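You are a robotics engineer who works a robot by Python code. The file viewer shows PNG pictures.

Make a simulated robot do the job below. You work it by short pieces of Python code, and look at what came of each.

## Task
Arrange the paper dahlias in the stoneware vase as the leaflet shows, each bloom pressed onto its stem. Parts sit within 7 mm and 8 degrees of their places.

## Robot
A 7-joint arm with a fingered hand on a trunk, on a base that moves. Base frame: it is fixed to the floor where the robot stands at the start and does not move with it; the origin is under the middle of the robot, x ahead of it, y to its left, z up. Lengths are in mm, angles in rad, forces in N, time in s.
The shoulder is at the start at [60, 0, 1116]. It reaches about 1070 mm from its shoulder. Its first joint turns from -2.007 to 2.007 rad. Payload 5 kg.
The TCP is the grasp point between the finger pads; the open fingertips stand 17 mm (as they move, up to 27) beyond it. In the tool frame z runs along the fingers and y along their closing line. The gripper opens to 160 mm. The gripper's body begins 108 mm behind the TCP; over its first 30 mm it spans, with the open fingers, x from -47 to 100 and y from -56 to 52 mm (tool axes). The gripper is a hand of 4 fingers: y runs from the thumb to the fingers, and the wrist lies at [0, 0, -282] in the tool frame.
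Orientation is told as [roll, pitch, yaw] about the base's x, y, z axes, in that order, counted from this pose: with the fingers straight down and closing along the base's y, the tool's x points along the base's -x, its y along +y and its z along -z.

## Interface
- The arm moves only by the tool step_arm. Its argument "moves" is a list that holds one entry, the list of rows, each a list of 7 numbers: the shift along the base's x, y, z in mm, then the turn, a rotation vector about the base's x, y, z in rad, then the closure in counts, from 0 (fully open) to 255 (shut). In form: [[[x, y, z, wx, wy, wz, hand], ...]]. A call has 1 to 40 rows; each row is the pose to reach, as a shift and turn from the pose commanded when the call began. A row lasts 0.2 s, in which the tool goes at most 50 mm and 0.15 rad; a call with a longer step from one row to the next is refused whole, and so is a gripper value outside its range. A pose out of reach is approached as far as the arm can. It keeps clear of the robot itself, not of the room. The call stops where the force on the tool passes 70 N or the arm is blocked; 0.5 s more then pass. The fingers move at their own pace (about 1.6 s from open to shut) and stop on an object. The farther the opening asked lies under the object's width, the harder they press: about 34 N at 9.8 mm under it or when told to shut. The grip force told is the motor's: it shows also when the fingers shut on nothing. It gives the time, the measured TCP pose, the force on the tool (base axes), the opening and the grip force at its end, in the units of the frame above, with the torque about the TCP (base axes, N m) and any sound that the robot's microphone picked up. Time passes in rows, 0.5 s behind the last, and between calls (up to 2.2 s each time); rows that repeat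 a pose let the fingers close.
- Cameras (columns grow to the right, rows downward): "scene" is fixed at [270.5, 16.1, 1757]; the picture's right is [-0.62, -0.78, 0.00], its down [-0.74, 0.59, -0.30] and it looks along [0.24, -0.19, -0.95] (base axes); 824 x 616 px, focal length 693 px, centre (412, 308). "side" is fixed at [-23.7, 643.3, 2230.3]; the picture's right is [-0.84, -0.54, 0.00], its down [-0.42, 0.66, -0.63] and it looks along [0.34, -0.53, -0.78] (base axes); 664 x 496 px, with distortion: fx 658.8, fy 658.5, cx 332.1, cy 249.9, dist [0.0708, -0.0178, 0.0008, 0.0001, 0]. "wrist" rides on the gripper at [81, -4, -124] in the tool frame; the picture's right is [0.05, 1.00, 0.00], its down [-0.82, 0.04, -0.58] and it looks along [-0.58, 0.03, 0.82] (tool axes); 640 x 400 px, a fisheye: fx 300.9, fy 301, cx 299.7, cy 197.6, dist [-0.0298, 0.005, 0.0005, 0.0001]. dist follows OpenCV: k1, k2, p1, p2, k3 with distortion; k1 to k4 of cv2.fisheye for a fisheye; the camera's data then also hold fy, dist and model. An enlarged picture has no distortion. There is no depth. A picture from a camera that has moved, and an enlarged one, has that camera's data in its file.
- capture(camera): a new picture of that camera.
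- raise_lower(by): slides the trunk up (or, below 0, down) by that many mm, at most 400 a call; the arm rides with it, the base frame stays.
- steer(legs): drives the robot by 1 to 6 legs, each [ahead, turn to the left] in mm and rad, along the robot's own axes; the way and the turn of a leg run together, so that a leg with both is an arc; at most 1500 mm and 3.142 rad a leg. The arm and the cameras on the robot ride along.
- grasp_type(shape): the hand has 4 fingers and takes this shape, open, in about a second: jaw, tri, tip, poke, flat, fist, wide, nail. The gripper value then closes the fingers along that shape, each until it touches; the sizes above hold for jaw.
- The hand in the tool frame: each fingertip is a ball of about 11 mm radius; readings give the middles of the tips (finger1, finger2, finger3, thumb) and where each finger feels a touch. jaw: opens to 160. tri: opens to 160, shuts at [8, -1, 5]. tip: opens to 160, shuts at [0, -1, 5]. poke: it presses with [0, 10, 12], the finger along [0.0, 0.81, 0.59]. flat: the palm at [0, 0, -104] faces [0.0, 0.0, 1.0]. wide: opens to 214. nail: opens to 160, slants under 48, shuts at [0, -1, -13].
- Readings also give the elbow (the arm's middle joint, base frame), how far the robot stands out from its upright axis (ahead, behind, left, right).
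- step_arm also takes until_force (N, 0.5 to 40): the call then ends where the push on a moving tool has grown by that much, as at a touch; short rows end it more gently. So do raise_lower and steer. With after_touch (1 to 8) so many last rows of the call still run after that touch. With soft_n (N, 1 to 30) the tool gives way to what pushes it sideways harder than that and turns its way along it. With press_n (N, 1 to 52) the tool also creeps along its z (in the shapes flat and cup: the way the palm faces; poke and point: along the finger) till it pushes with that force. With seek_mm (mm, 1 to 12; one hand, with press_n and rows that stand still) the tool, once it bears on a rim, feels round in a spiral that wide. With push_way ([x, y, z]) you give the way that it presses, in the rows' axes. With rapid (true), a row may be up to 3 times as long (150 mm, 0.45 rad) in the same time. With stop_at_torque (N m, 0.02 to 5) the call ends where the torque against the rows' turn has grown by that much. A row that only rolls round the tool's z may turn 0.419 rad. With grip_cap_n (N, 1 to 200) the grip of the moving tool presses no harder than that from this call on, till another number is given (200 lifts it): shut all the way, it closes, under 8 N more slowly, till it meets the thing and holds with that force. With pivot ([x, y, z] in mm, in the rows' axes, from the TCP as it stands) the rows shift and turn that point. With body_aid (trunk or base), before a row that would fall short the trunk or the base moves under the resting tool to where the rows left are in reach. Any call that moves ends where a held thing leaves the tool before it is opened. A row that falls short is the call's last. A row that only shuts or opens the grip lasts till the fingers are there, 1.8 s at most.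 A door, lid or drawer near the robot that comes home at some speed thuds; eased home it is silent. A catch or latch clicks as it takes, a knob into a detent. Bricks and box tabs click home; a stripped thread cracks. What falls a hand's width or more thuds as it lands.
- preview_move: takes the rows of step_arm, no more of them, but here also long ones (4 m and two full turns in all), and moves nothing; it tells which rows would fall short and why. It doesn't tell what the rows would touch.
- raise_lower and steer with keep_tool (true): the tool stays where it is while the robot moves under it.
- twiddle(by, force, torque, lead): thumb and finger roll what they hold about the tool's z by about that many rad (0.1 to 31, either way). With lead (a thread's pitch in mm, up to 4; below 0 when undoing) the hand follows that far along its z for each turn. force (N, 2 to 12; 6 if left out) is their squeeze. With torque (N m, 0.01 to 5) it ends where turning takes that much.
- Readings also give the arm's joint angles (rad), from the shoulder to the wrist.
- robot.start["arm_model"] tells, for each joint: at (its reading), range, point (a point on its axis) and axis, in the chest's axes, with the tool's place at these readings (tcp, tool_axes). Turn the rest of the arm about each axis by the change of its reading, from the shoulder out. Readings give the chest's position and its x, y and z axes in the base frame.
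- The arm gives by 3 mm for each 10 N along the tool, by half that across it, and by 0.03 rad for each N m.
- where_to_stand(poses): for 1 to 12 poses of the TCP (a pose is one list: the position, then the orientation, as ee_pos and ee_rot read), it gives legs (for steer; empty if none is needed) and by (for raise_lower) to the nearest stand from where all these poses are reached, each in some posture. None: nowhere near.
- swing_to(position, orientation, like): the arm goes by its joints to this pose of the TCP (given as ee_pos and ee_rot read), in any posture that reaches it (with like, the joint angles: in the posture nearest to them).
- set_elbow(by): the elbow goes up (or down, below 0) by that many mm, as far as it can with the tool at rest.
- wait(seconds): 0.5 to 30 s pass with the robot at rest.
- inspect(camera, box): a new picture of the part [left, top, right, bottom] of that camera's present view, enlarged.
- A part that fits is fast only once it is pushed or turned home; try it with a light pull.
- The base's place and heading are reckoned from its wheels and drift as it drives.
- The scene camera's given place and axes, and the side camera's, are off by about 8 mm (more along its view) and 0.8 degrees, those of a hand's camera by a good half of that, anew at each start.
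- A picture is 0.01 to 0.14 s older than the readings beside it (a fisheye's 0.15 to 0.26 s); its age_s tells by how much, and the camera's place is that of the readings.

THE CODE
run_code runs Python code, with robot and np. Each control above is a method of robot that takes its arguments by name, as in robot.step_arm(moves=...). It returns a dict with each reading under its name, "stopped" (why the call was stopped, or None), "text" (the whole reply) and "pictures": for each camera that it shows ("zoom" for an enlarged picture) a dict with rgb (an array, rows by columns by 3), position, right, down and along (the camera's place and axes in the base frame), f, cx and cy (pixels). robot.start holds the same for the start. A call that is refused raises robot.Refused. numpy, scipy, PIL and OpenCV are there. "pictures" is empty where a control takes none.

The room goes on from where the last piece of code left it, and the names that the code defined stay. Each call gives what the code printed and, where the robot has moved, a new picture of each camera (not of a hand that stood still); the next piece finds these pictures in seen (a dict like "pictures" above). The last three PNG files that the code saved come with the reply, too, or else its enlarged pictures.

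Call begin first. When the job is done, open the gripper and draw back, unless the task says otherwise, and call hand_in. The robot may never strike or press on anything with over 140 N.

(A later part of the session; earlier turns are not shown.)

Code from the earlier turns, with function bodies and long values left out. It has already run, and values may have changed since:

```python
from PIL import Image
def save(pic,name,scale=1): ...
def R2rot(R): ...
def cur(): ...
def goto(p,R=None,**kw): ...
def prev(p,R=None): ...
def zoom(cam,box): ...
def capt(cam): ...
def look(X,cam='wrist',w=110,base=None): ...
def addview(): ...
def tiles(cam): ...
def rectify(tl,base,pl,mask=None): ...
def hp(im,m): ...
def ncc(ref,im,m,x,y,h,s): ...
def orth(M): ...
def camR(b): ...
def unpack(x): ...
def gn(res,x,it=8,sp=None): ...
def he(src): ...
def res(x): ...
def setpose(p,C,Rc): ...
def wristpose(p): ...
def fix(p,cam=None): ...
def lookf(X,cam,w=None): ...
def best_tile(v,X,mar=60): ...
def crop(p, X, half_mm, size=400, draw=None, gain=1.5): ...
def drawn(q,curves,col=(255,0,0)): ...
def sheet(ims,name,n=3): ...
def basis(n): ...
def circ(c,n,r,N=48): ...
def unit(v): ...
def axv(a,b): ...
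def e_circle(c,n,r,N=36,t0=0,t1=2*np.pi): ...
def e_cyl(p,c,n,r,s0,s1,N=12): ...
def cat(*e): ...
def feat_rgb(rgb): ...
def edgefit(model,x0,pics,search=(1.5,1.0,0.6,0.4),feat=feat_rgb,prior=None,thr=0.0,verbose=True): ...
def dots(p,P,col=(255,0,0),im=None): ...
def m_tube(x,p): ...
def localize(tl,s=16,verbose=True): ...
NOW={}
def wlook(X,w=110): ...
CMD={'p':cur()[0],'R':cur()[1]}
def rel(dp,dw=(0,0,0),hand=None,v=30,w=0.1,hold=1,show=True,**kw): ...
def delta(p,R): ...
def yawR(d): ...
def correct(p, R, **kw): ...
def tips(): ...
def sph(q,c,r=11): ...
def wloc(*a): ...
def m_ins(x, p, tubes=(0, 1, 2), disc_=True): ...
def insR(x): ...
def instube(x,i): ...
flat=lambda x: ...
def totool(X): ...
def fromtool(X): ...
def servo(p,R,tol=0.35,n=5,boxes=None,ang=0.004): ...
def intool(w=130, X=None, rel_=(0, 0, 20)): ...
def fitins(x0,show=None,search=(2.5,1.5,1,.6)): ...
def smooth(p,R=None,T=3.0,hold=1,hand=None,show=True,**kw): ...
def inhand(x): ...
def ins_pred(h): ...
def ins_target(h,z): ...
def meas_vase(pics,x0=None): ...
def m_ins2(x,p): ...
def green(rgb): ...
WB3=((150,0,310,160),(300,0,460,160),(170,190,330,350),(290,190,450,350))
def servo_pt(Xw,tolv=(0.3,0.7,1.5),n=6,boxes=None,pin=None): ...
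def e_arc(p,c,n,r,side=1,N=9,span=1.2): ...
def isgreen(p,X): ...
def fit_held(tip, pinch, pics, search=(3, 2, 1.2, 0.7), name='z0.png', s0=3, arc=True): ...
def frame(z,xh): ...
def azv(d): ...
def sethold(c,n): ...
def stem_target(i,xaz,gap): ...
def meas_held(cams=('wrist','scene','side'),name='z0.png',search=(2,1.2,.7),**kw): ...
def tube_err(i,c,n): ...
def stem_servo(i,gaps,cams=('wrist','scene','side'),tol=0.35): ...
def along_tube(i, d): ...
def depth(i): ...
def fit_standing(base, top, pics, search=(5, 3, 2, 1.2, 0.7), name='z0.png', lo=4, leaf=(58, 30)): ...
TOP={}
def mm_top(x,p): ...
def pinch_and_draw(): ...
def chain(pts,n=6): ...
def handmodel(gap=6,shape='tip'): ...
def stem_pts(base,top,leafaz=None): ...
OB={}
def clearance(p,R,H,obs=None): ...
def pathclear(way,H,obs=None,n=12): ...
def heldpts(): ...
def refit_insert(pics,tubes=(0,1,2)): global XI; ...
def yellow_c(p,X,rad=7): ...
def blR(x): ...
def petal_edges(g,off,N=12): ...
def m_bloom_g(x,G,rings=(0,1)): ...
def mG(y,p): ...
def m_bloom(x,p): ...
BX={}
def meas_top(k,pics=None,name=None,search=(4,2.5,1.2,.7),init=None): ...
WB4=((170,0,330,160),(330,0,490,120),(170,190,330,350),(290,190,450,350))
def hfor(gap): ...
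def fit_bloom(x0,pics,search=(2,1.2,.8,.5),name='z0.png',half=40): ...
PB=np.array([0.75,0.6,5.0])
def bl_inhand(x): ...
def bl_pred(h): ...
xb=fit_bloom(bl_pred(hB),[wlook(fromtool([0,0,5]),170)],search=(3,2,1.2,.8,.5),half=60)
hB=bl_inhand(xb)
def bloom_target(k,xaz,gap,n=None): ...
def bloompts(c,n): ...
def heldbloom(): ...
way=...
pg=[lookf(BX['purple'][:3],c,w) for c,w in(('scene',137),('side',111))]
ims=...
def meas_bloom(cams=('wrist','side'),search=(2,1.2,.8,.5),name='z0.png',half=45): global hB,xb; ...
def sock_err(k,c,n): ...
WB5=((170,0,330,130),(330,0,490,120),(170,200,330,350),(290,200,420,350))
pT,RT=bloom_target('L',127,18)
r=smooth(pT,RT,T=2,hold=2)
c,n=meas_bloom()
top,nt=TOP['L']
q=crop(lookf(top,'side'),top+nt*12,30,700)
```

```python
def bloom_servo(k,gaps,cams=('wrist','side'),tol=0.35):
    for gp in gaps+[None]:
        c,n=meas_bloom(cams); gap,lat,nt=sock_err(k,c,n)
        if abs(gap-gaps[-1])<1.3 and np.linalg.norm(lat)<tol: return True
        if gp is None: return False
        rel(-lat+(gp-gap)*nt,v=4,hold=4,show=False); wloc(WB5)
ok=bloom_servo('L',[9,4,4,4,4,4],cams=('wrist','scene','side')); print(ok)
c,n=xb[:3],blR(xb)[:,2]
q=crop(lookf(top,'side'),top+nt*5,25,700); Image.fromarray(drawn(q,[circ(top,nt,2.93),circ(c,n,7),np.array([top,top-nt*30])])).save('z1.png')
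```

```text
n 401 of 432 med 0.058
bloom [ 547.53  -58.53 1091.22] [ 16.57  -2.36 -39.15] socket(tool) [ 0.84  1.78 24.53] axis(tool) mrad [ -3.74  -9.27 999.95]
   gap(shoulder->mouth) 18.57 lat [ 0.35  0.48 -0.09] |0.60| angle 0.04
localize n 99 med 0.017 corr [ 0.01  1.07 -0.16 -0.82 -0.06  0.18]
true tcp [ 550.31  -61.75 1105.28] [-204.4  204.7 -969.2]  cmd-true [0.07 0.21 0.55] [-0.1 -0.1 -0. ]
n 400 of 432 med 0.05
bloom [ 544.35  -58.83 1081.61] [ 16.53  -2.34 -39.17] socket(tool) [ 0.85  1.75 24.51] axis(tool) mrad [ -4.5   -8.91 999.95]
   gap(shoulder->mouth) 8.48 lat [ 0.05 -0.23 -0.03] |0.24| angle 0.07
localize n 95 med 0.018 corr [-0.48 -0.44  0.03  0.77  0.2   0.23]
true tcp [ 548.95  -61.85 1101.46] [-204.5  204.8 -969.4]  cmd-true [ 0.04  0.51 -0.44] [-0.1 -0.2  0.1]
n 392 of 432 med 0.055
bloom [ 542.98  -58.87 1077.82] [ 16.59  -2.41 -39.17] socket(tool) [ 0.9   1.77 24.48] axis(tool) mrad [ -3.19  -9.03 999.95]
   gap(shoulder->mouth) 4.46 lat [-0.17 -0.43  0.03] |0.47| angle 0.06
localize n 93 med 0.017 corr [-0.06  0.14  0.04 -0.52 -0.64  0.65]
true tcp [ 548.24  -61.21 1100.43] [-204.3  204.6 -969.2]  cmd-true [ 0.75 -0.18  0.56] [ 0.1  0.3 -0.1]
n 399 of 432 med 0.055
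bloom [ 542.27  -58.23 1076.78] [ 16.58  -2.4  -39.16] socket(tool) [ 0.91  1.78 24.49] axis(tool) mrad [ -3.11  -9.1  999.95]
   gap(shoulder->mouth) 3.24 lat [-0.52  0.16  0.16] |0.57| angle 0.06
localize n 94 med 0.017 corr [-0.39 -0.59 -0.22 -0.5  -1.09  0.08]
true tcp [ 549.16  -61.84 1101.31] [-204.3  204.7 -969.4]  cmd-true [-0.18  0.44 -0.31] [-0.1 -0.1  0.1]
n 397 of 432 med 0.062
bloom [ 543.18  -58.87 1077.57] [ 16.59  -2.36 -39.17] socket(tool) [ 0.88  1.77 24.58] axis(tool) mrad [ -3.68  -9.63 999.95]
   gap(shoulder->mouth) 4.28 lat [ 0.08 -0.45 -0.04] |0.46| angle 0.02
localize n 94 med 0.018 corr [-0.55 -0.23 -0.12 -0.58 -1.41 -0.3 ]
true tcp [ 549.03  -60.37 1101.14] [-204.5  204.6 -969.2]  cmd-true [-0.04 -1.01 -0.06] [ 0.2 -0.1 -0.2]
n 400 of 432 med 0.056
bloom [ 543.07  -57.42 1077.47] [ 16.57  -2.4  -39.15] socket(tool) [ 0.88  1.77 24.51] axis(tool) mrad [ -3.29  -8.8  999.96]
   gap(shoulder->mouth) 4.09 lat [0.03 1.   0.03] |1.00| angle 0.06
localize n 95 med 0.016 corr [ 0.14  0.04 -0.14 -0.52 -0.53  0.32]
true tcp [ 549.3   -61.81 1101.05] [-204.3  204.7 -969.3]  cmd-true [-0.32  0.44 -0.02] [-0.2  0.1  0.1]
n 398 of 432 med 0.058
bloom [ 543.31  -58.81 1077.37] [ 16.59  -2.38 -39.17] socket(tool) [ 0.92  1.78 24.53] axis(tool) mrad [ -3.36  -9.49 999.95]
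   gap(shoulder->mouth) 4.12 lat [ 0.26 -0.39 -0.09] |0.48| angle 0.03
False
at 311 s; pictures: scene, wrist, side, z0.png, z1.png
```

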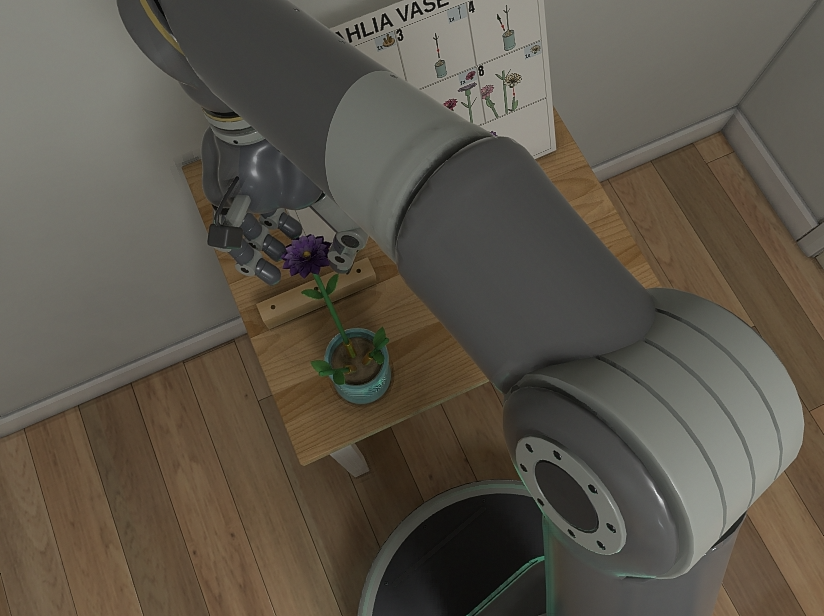

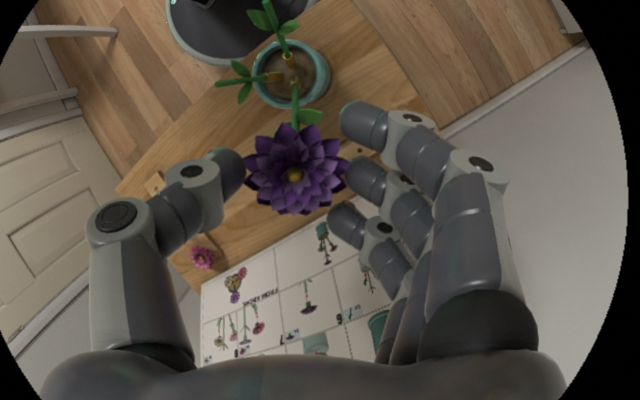

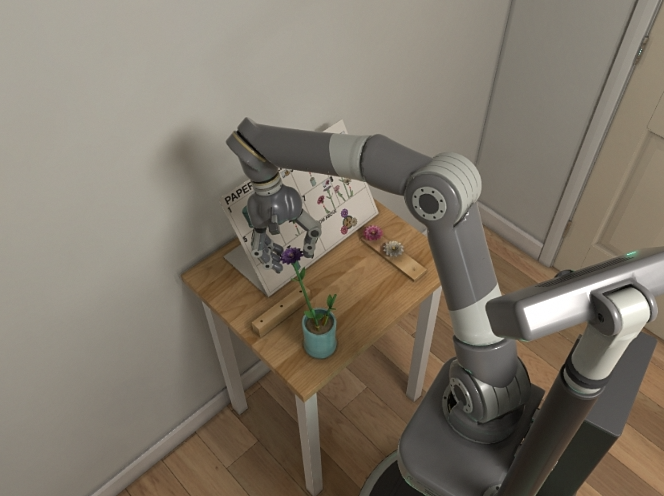

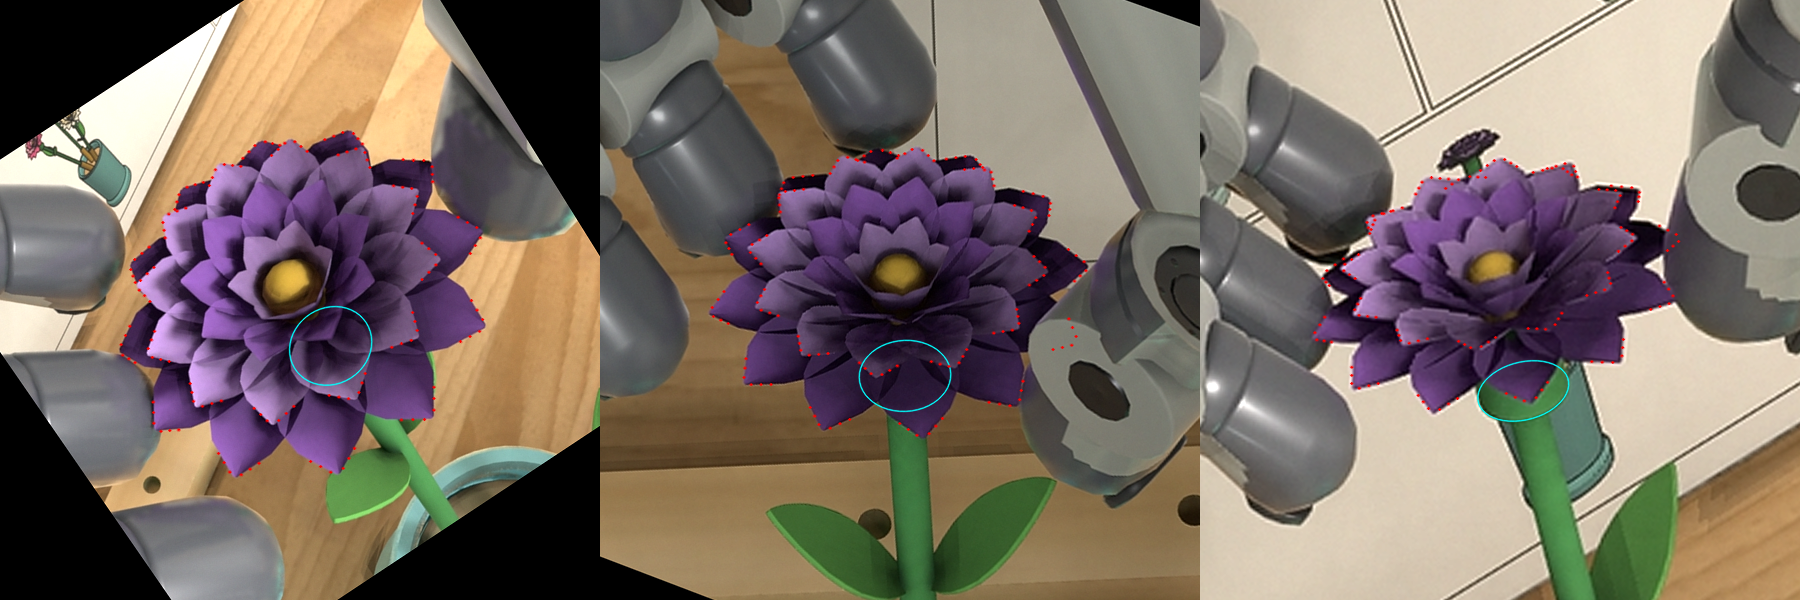

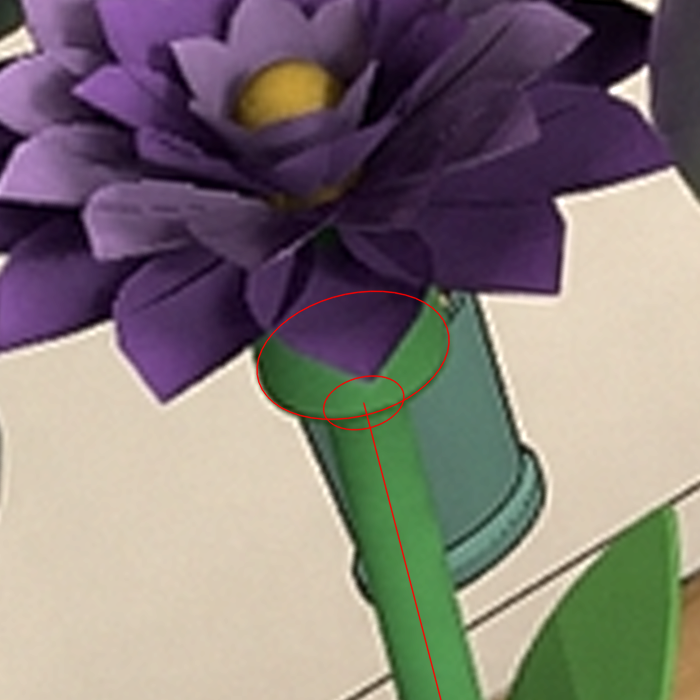

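```python
top,nt=TOP['L']
r=rel(-9*nt+[-0.4,0.3,0.1],v=0.7,hold=3,until_force=2.5); print(r.get('mean force'))
wloc(WB5); c,n=meas_bloom(('wrist','scene','side')); sock_err('L',c,n)
q=crop(lookf(top,'side'),top-nt*5,30,700); Image.fromarray(drawn(q,[circ(top,nt,2.93),circ(c,n,7),np.array([top,top-nt*40])])).save('z1.png')
```

```text
t 314.0 pos [547.7, -60.9, 1093.3] rot [-0.203, 0.206, -0.969] F [0.6, -0.7, 0.7] T [-0.01, 0.0, 0.0] gap 46.2 gf 7.3 stop None
    touch [None, [0.2, 29.2, 4.5], None, [0.1, -26.1, 4.9]]
[0.06, 0.14, -0.21]
localize n 91 med 0.016 corr [-0.73  0.93 -0.58 -1.42 -1.86 -0.04]
true tcp [ 546.4   -60.9  1092.89] [-204.4  204.7 -969.2]  cmd-true [-0.08 -0.24 -0.36] [ 0.  -0.1 -0.1]
n 401 of 432 med 0.053
bloom [ 540.46  -57.96 1069.29] [ 16.29  -2.5  -39.19] socket(tool) [ 0.87  1.77 24.44] axis(tool) mrad [ -4.95  -3.92 999.98]
   gap(shoulder->mouth) -4.47 lat [-0.13  0.12  0.04] |0.19| angle 0.35
at 314 s; pictures: scene, wrist, side, z0.png, z1.png
```

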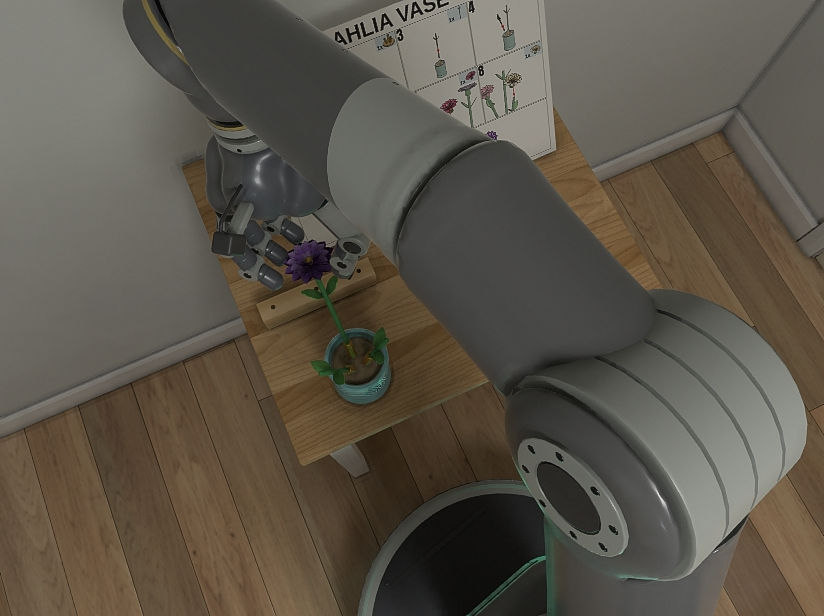

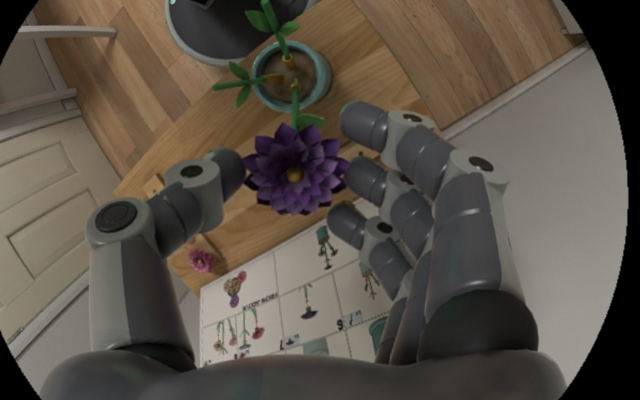

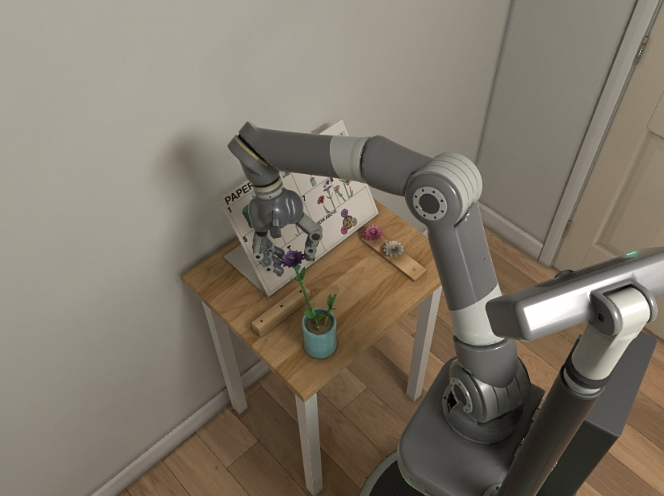

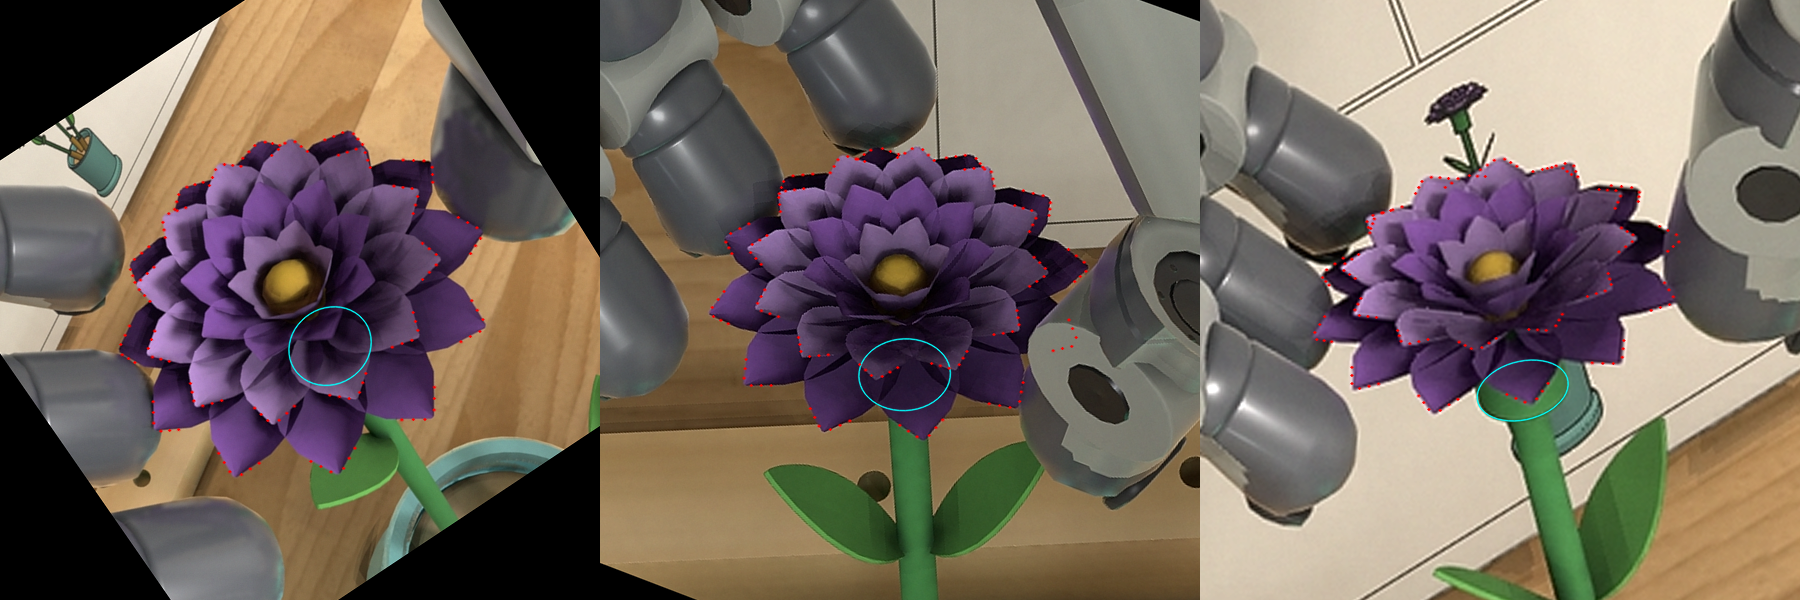

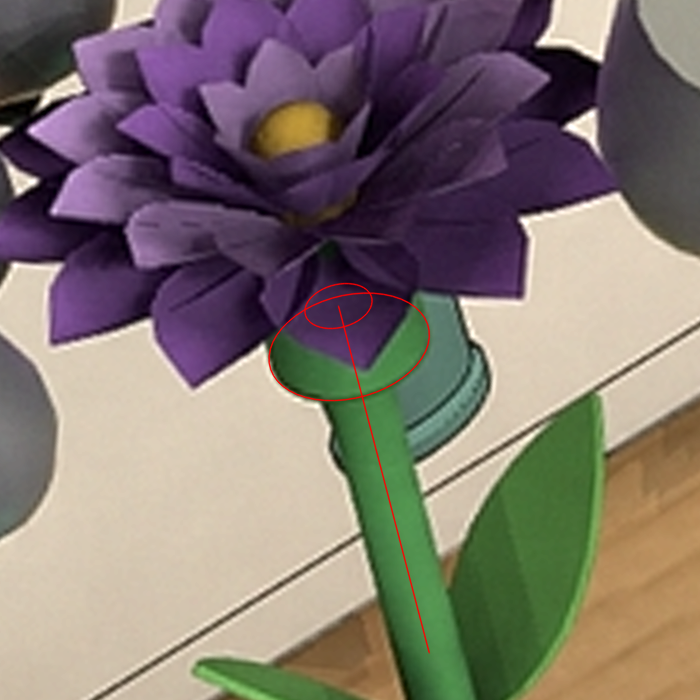

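```python
inw=-unit(azv(-8)-nt*(azv(-8)@nt))
r=rel(-13*nt+1.2*inw,v=0.7,hold=3,until_force=3); print(r['text'])
wloc(WB5); c,n=meas_bloom(('wrist','scene','side')); sock_err('L',c,n)
```

```text
t 317.3 pos [543.5, -60.8, 1085.6] rot [-0.206, 0.205, -0.968] F [1.3, 0.6, 2.4] T [-0.01, 0.05, -0.01] gap 46.3 gf 6.9 stop stopped in row 14: the force on the tool changed by as much as was asked; the commanded pose now lies on the row's line, as far along as the tool got
    touch [None, [0.1, 29.6, 4.8], None, [-0.8, -25.9, 4.8]]
    heard snap
time_s: 317.3
ee_pos: [543.5, -60.8, 1085.6]
ee_rot: [-0.206, 0.205, -0.968]
force: [1.3, 0.6, 2.4]
torque: [-0.01, 0.05, -0.01]
finger_gap: 46.3
grasp_force: 6.9
shape: jaw
fingertips: [[30.0, 30.2, 6.1], [0.0, 37.3, 5.7], [-29.8, 30.9, 6.1], [0.4, -35.9, 3.8]]
touch: [-, [0.1, 29.6, 4.8], -, [-0.8, -25.9, 4.8]]
joint angles: [0.557, 0.449, 0.576, 1.531, -0.768, 1.84, -1.161]
elbow: [237.2, -85.2, 1449.2]
joints allow a turn about the tool's z of: [4.363, -1.92]
trunk travel left (down, up): [-724.0, 266.0]
robot x, y, heading: [-2.0, -1.2, 0.005]
stands out: [690.0, 302.0, 345.0, 345.0]
chest position: [-0.4, -0.9, 1113.6]
chest axes: [[1.0, 0.0, 0.0], [0.0, 1.0, 0.0], [0.0, 0.0, 1.0]]
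heard: snap
stopped in row 14: the force on the tool changed by as much as was asked; the commanded pose now lies on the row's line, as far along as the tool got
localize n 88 med 0.016 corr [ 0.55  0.33  0.67 -0.3   0.48  1.45]
true tcp [ 543.7   -61.01 1086.47] [-204.8  204.6 -969.3]  cmd-true [-0.2   0.21 -0.87] [-0.3  1.2  1.5]
n 408 of 432 med 0.058
bloom [ 537.86  -58.14 1063.18] [ 16.23  -2.54 -39.23] socket(tool) [ 0.83  1.75 24.1 ] axis(tool) mrad [ -4.81  -2.26 999.99]
   gap(shoulder->mouth) -11.05 lat [-0.86 -0.33  0.24] |0.95| angle 0.42
at 317 s; pictures: scene, wrist, side, z0.png
```

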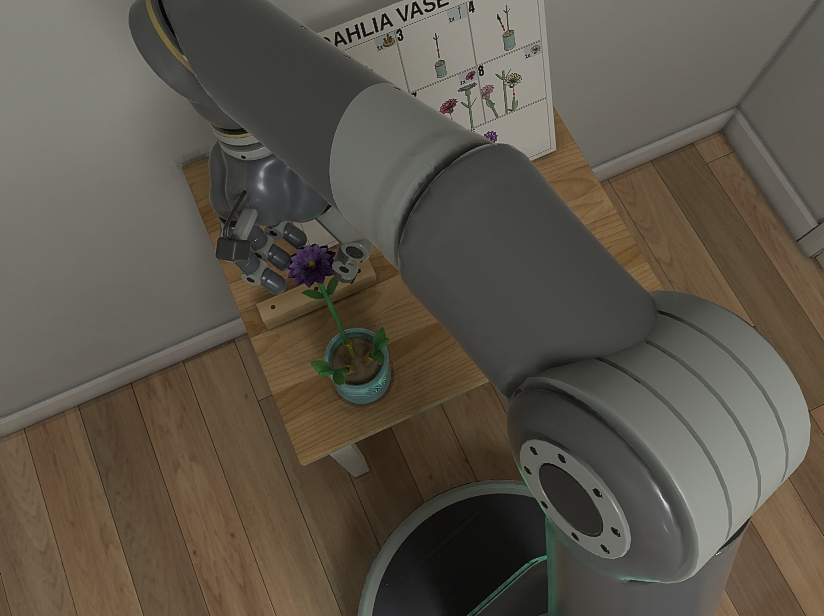

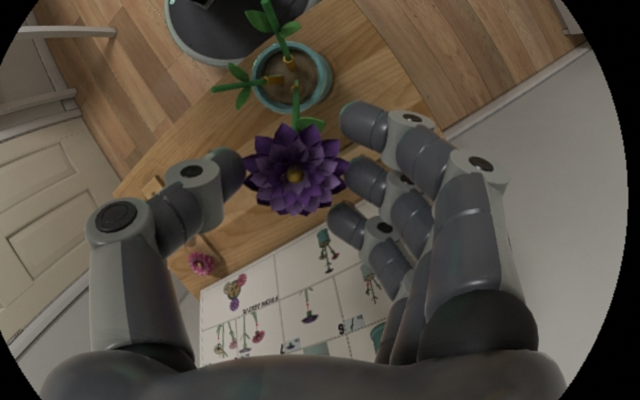

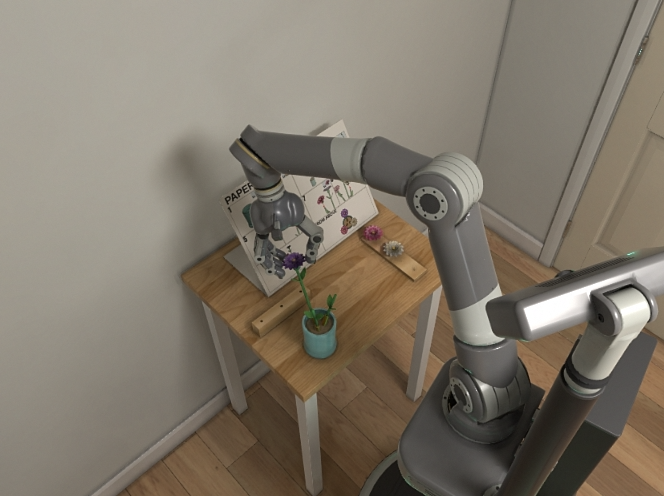

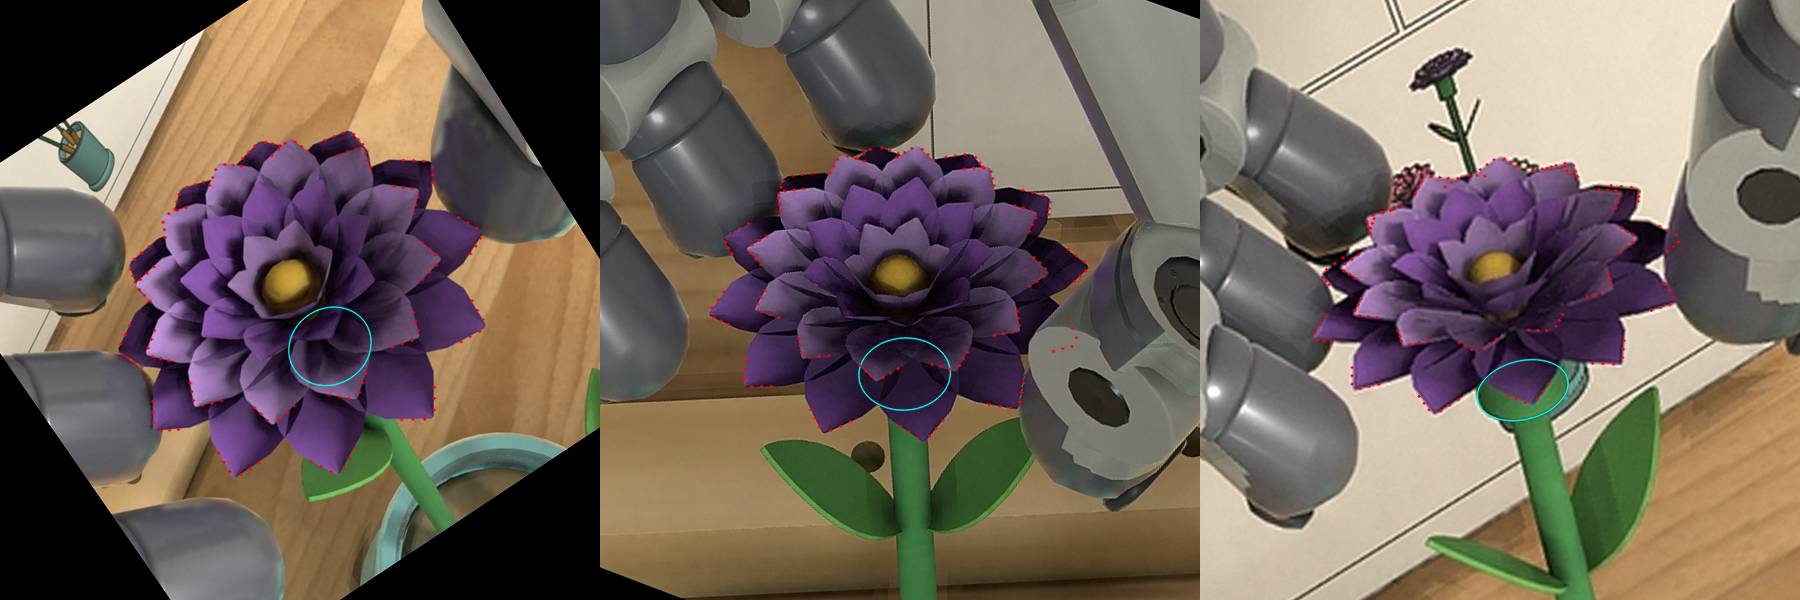

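```python
r=rel(-2*nt,v=0.5,hold=3,until_force=4); print(r.get('mean force'))
wloc(WB5); c,n=meas_bloom(('wrist','side'),name=None); sock_err('L',c,n)
a=crop(lookf(top-nt*25,'side'),top-nt*25,45,600)
r=rel(6*nt,v=1,hold=4,until_force=9); print(r.get('mean force'))
wloc(WB5); c,n=meas_bloom(('wrist','side'),name=None); sock_err('L',c,n)
b=crop(lookf(top-nt*25,'side'),top-nt*25,45,600)
sheet([a['rgb'],b['rgb'],(a['rgb']//2+b['rgb']//2)],'z0.png',3)
```

```text
t 318.8 pos [543.3, -60.0, 1086.3] rot [-0.207, 0.205, -0.969] F [2.5, -1.3, 4.6] T [-0.01, 0.05, 0.0] gap 46.4 gf 6.9 stop None
    touch [None, [-0.1, 30.2, 3.7], None, [0.0, -25.5, 4.5]]
[1.11, -0.29, 4.87]
localize n 88 med 0.017 corr [-0.05 -0.04 -0.34 -0.65  0.24  1.27]
true tcp [ 543.62  -60.51 1085.7 ] [-204.8  203.9 -969.4]  cmd-true [-0.49 -0.42 -1.14] [0.6 0.4 0.1]
n 261 of 288 med 0.059
bloom [ 538.12  -57.61 1063.04] [ 16.35  -2.46 -39.23] socket(tool) [ 0.8   1.9  23.41] axis(tool) mrad [ -3.99  -4.73 999.98]
   gap(shoulder->mouth) -11.14 lat [-0.58  0.2   0.18] |0.64| angle 0.28
t 321.0 pos [544.8, -61.0, 1091.2] rot [-0.206, 0.203, -0.969] F [0.3, 0.6, -0.3] T [-0.01, 0.05, 0.01] gap 46.4 gf 6.6 stop None
    touch [None, [-0.4, 29.5, 4.6], None, [-0.1, -26.1, 4.8]]
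[-0.01, -0.32, 0.07]
localize n 90 med 0.017 corr [ 0.57  0.4  -0.25  0.18 -0.24  0.01]
true tcp [ 545.48  -60.41 1089.95] [-205.4  204.7 -969.2]  cmd-true [-0.14 -0.34  1.5 ] [-0.3 -0.9 -0.3]
n 261 of 288 med 0.055
bloom [ 539.72  -57.53 1066.54] [ 16.44  -2.44 -39.2 ] socket(tool) [ 0.76  1.85 24.19] axis(tool) mrad [ -4.03  -5.72 999.98]
   gap(shoulder->mouth) -7.33 lat [-0.06  0.43  0.04] |0.44| angle 0.18
at 321 s; pictures: scene, wrist, side, z0.png
```

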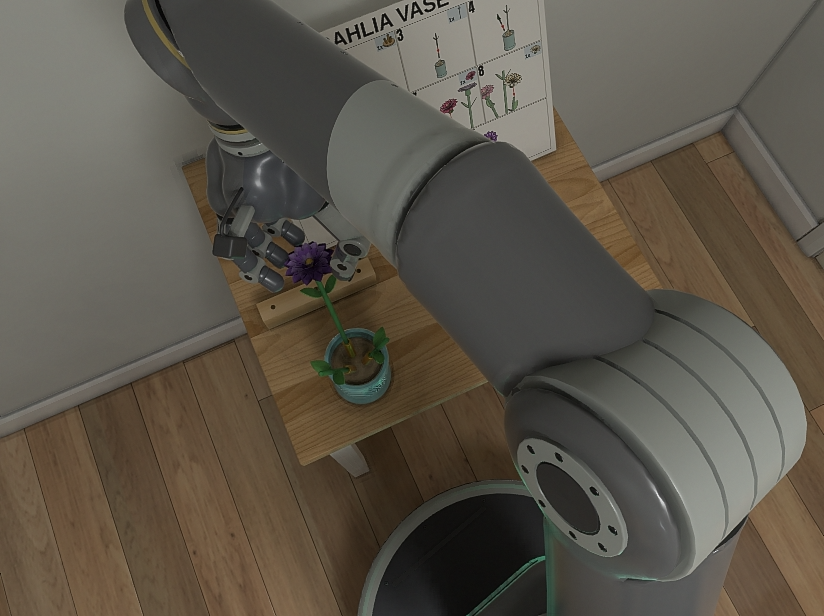

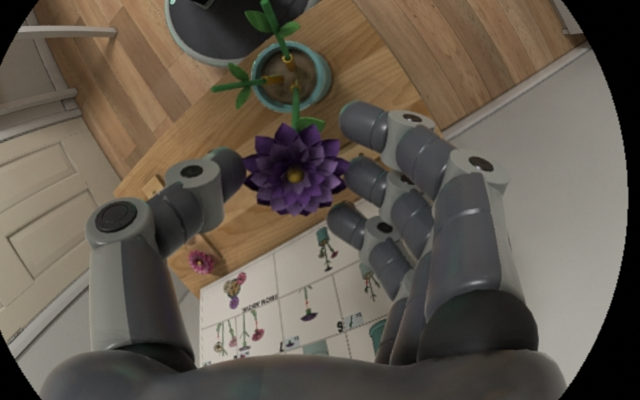

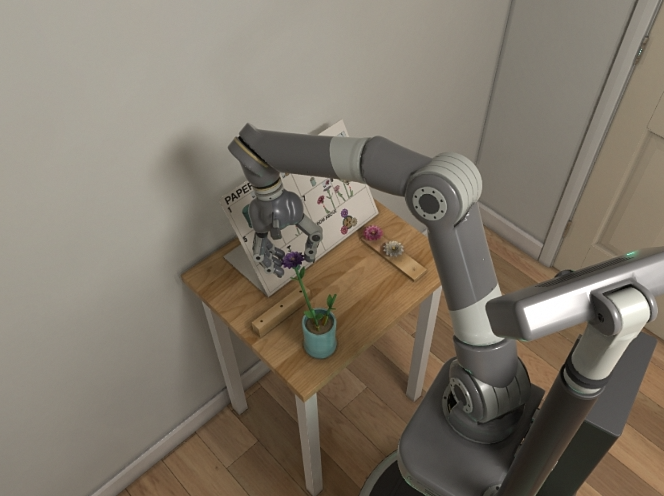

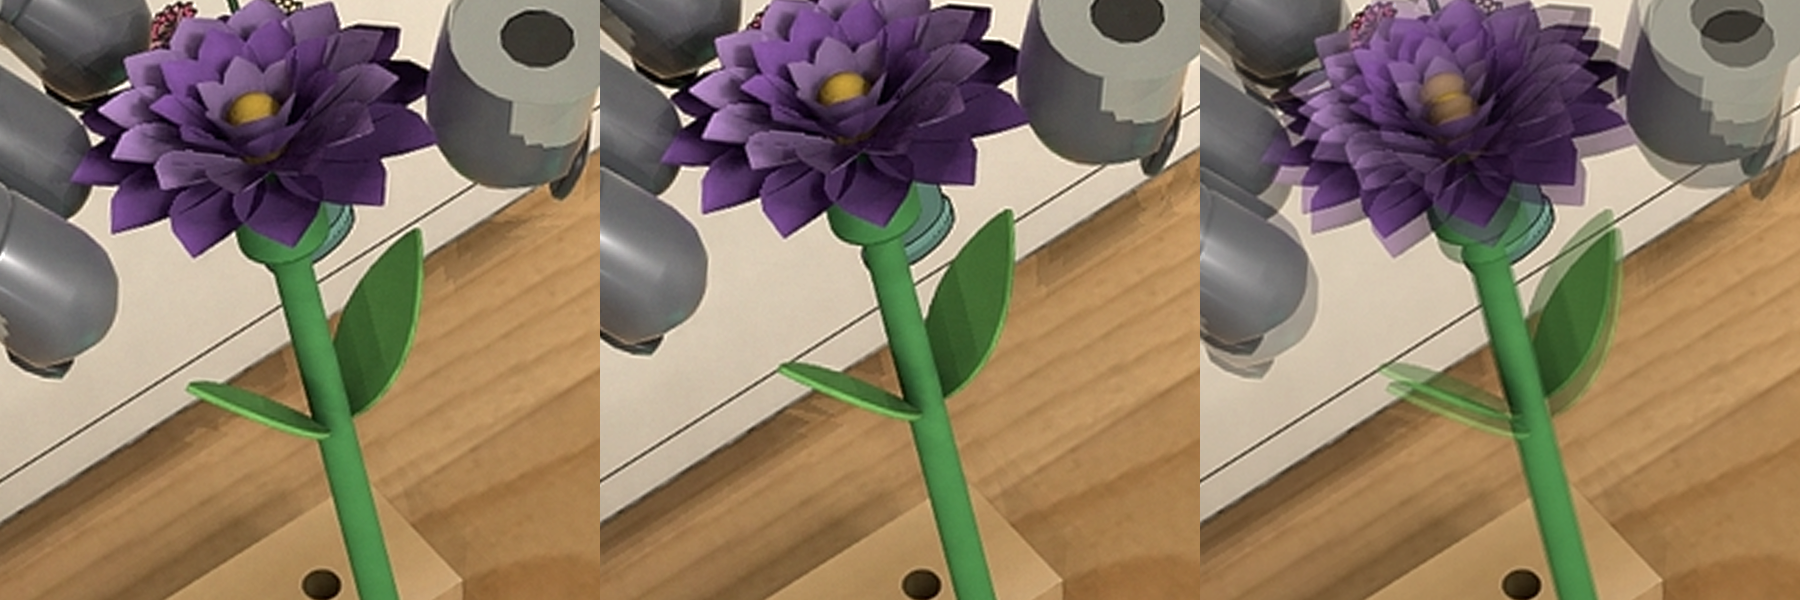

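```python
r=rel(-7*nt,v=0.7,hold=2,until_force=3)
wloc(WB5); c,n=meas_bloom(('wrist','side'),name=None); sock_err('L',c,n)
r=rel([0,0,0],hand=hfor(62),hold=2)
r=rel([0,0,0],hand=hfor(76),hold=1)
r=rel(55*nt,v=8,hold=1)
OB['bL']=bloompts(c,n)
XB={'purple':xb.copy()}
Rb=yawR(1); gb=BX['pink'][:3].copy(); gb[2]=832.7; pG=gb-Rb@PB
OB['white']=bloompts(BX['white'][:3],np.array([0,0,1.]))
for yw in(1,-29,-59,31):
    print(yw,end=' '); Ry=yawR(yw); pathclear([(gb-Ry@PB+[0,0,200],Ry),(gb-Ry@PB,Ry)],handmodel(70,'jaw'))
r=smooth([500,-220,1150],yawR(-30),T=2.6)
r=smooth([480,-380,1000],Rb,T=2.6,hold=3)
pp=[lookf(c+n*10,'scene'),lookf(c+n*10,'side')]
wloc(WB3)
XB['purple']=fit_bloom(XB['purple'],pp,search=(3,2,1.2,.8,.5),half=60)
```

```text
t 323.6 pos [543.7, -60.6, 1086.5] rot [-0.206, 0.203, -0.969] F [-0.3, -0.5, 1.8] T [-0.02, 0.02, 0.0] gap 46.4 gf 7.0 stop stopped in row 11: the force on the tool changed by as much as was asked; the commanded pose now lies on the row's line, as far along as the tool got
    touch [None, [-0.3, 30.4, 4.3], None, [0.2, -26.1, 3.6]]
localize n 88 med 0.018 corr [ 0.08 -0.26  0.06  0.44  0.21  0.66]
true tcp [ 543.45  -60.36 1086.37] [-205.   204.4 -969.3]  cmd-true [ 0.25 -0.24  0.13] [-1.6  0.   0.5]
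n 262 of 288 med 0.059
bloom [ 537.9   -57.4  1063.44] [ 16.16  -2.55 -39.21] socket(tool) [ 0.81  1.96 23.69] axis(tool) mrad [ -5.14  -1.04 999.99]
   gap(shoulder->mouth) -10.82 lat [-0.88  0.42  0.28] |1.02| angle 0.48
t 325.2 pos [543.7, -60.6, 1086.2] rot [-0.204, 0.204, -0.969] F [-0.3, 0.2, 0.7] T [-0.01, 0.05, 0.01] gap 61.2 gf 0.2 stop None
t 326.2 pos [543.7, -60.6, 1086.2] rot [-0.204, 0.204, -0.969] F [0.1, 0.4, 0.3] T [0.01, -0.01, -0.02] gap 75.4 gf 0.0 stop None
t 328.0 pos [558.6, -63.6, 1139.7] rot [-0.213, 0.211, -0.973] F [0.0, 0.4, 0.3] T [-0.01, -0.02, 0.01] gap 75.5 gf 0.1 stop None
1 {(0, 'leaflet'): 30, (0, 'white'): 12}
-29 {(0, 'leaflet'): 9, (0, 'white'): 39}
-59 {(0, 'leaflet'): -2, (0, 'white'): 15}
31 {(0, 'leaflet'): 17, (0, 'white'): -11}
t 330.9 pos [500.1, -219.1, 1150.9] rot [-0.008, 0.004, -0.526] F [0.3, 0.0, 0.8] T [-0.01, -0.02, -0.02] gap 75.5 gf 0.0 stop None
t 334.1 pos [480.3, -380.3, 1000.1] rot [-0.002, 0.003, 0.017] F [0.6, 0.5, 0.1] T [-0.01, 0.05, 0.0] gap 75.5 gf 0.0 stop None
localize n 108 med 0.012 corr [-0.32  0.4   0.25 -2.21  1.48 -0.17]
true tcp [ 479.54 -379.85 1000.56] [-1.4  1.3 19.1]  cmd-true [ 0.46 -0.15 -0.56] [ 1.4 -1.2 -1.7]
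n 269 of 288 med 0.05
bloom [ 539.05  -58.04 1063.21] [ 16.65  -2.58 -38.91] socket(tool) [-65.57 320.52 -63.19] axis(tool) mrad [284.29  51.17 957.37]
at 334 s; pictures: scene, wrist, side, z0.png
```

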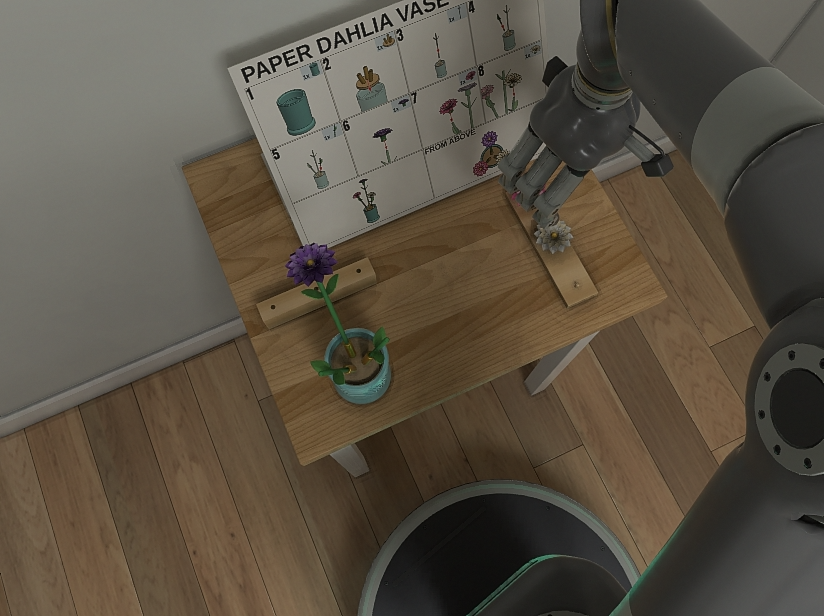

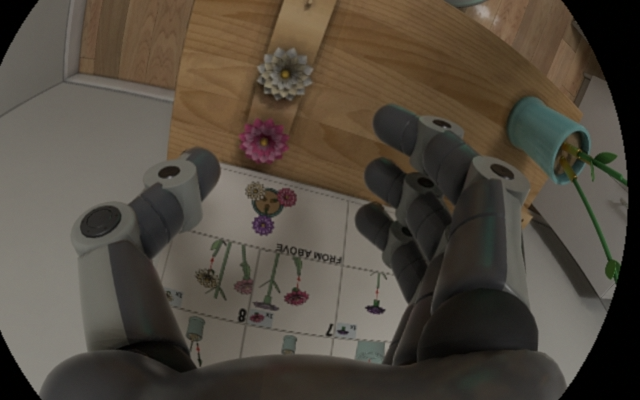

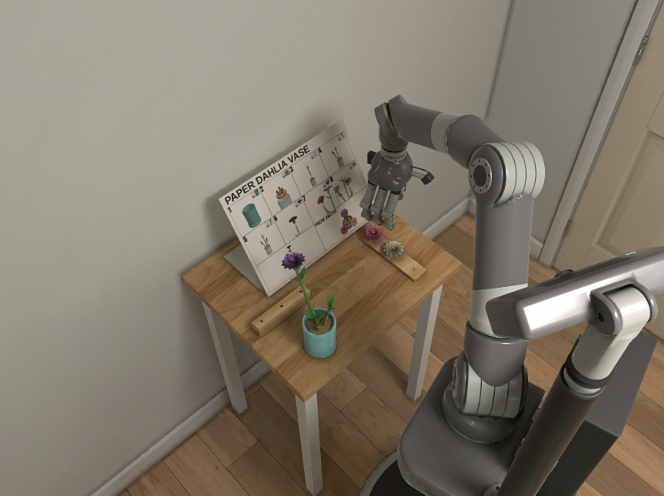

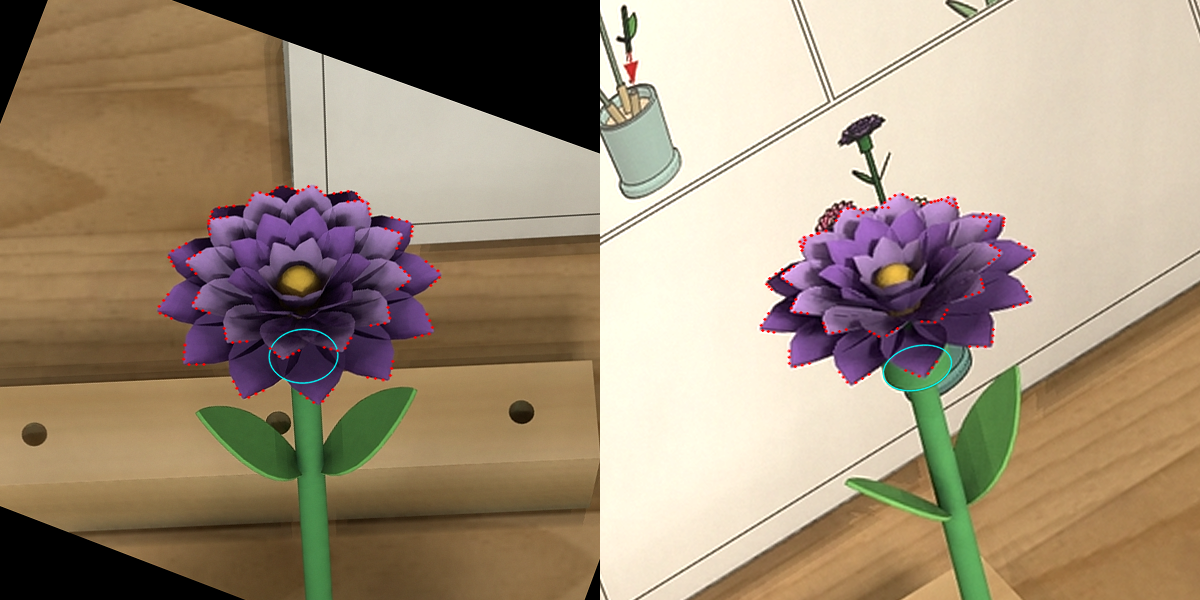

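```python
OB['bL']=bloompts(XB['purple'][:3],blR(XB['purple'])[:,2])
def pick_bloom(k,Rb):
    global xb,hB
    gb=BX[k][:3].copy(); gb[2]=832.7; pG=gb-Rb@PB
    r=smooth(pG+[0,0,45],Rb,T=2,hold=3,hand=hfor(72)); wloc(WB4)
    r=smooth(pG,Rb,T=1.8,hold=3)
    if not servo_pt(gb,tolv=(0.6,0.8,0.55),boxes=WB4,pin=PB,n=8): print('servo failed'); return False
    for gp in(57,50): r=rel([0,0,0],hand=hfor(gp),hold=2,grip_cap_n=4,show=False)
    r=rel([0,0,0],hand=255,hold=5,grip_cap_n=5)
    t=r.get('touch')
    if not t or t[1] is None or t[3] is None: print('no grip'); return False
    wloc(WB4); xb=fit_bloom(BX[k],[wlook(gb,170)]); hB=bl_inhand(xb)
    r=rel([0,0,14],v=2,hold=1,grip_cap_n=7,until_force=6)
    if r['stopped']: return False
    r=rel([0,0,36],v=5,hold=3); wloc(WB4)
    meas_bloom(('wrist',),search=(3,2,1.2,.8,.5),half=60); return True
print(pick_bloom('pink',Rb))
```

```text
t 336.8 pos [538.7, -410.9, 880.6] rot [-0.002, 0.003, 0.017] F [0.6, -0.2, -0.2] T [-0.01, -0.02, 0.0] gap 71.6 gf 0.1 stop None
localize n 42 med 0.009 corr [ 0.04  0.2   0.27 -0.43  1.2  -0.93]
true tcp [ 538.98 -411.39  882.04] [-1.5  1.7 18.6]  cmd-true [-0.97  0.81  0.66] [ 1.5 -1.7 -1.2]
t 339.3 pos [537.8, -410.1, 836.6] rot [-0.002, 0.003, 0.017] F [0.0, 0.1, 0.0] T [0.02, -0.01, 0.0] gap 71.6 gf 0.1 stop None
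localize n 22 med 0.008 corr [-0.05  0.41  0.08 -0.6   0.29  0.11]
true tcp [ 537.69 -410.12  836.46] [-1.2  2.2 18.3]  cmd-true [ 0.32 -0.46  1.24] [ 1.3 -2.2 -0.8]
   err(tool) [-0.32 -0.46 -1.24]
localize n 23 med 0.009 corr [-0.95 -0.05  0.08 -0.83  1.43  0.07]
true tcp [ 537.73 -410.11  837.51] [-1.4  1.8 18.5]  cmd-true [ 0.29 -0.46  0.19] [ 0.1  0.3 -0.2]
   err(tool) [-0.28 -0.47 -0.19]
t 344.3 pos [538.2, -409.5, 837.4] rot [-0.002, 0.003, 0.017] F [0.6, -0.5, -0.8] T [-0.03, 0.03, 0.0] gap 48.4 gf 5.1 stop None
    touch [None, [0.1, 29.6, 4.9], None, [0.7, -25.7, 5.3]]
localize n 25 med 0.009 corr [-0.9  -0.13  0.02 -0.73  1.32  0.03]
true tcp [ 537.77 -410.49  837.4 ] [-1.8  1.9 18.4]  cmd-true [-0.04  0.38  0.11] [ 0.4 -0.1  0.1]
n 141 of 144 med 0.015
bloom [ 537.25 -409.35  813.24] [-0.16  0.38 16.03] socket(tool) [ 0.45  1.2  24.16] axis(tool) mrad [ -4.66  -4.84 999.98]
t 346.1 pos [539.2, -409.8, 851.4] rot [-0.002, 0.003, 0.017] F [0.1, -0.2, -0.6] T [0.01, -0.04, 0.03] gap 46.5 gf 7.2 stop None
    touch [None, [-0.8, 30.5, 5.5], None, [-0.4, -26.0, 5.2]]
t 348.4 pos [538.2, -410.9, 888.1] rot [-0.002, 0.003, 0.017] F [0.2, -0.7, -0.5] T [0.01, -0.02, -0.02] gap 46.5 gf 6.6 stop None
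    touch [None, [0.2, 30.2, 4.7], None, [0.1, -26.3, 5.4]]
localize n 42 med 0.008 corr [-0.73 -0.69  0.22 -1.95  1.29 -0.19]
true tcp [ 537.75 -410.73  887.95] [-1.3  1.5 18.2]  cmd-true [ 0.02  0.24 -0.56] [-0.5  0.4  0.2]
n 142 of 144 med 0.037
bloom [ 537.22 -408.76  863.53] [-0.04  0.38 16.01] socket(tool) [ 0.45  2.01 24.42] axis(tool) mrad [ -2.13  -5.3  999.98]
True
at 348 s; pictures: scene, wrist, side, z0.png
```

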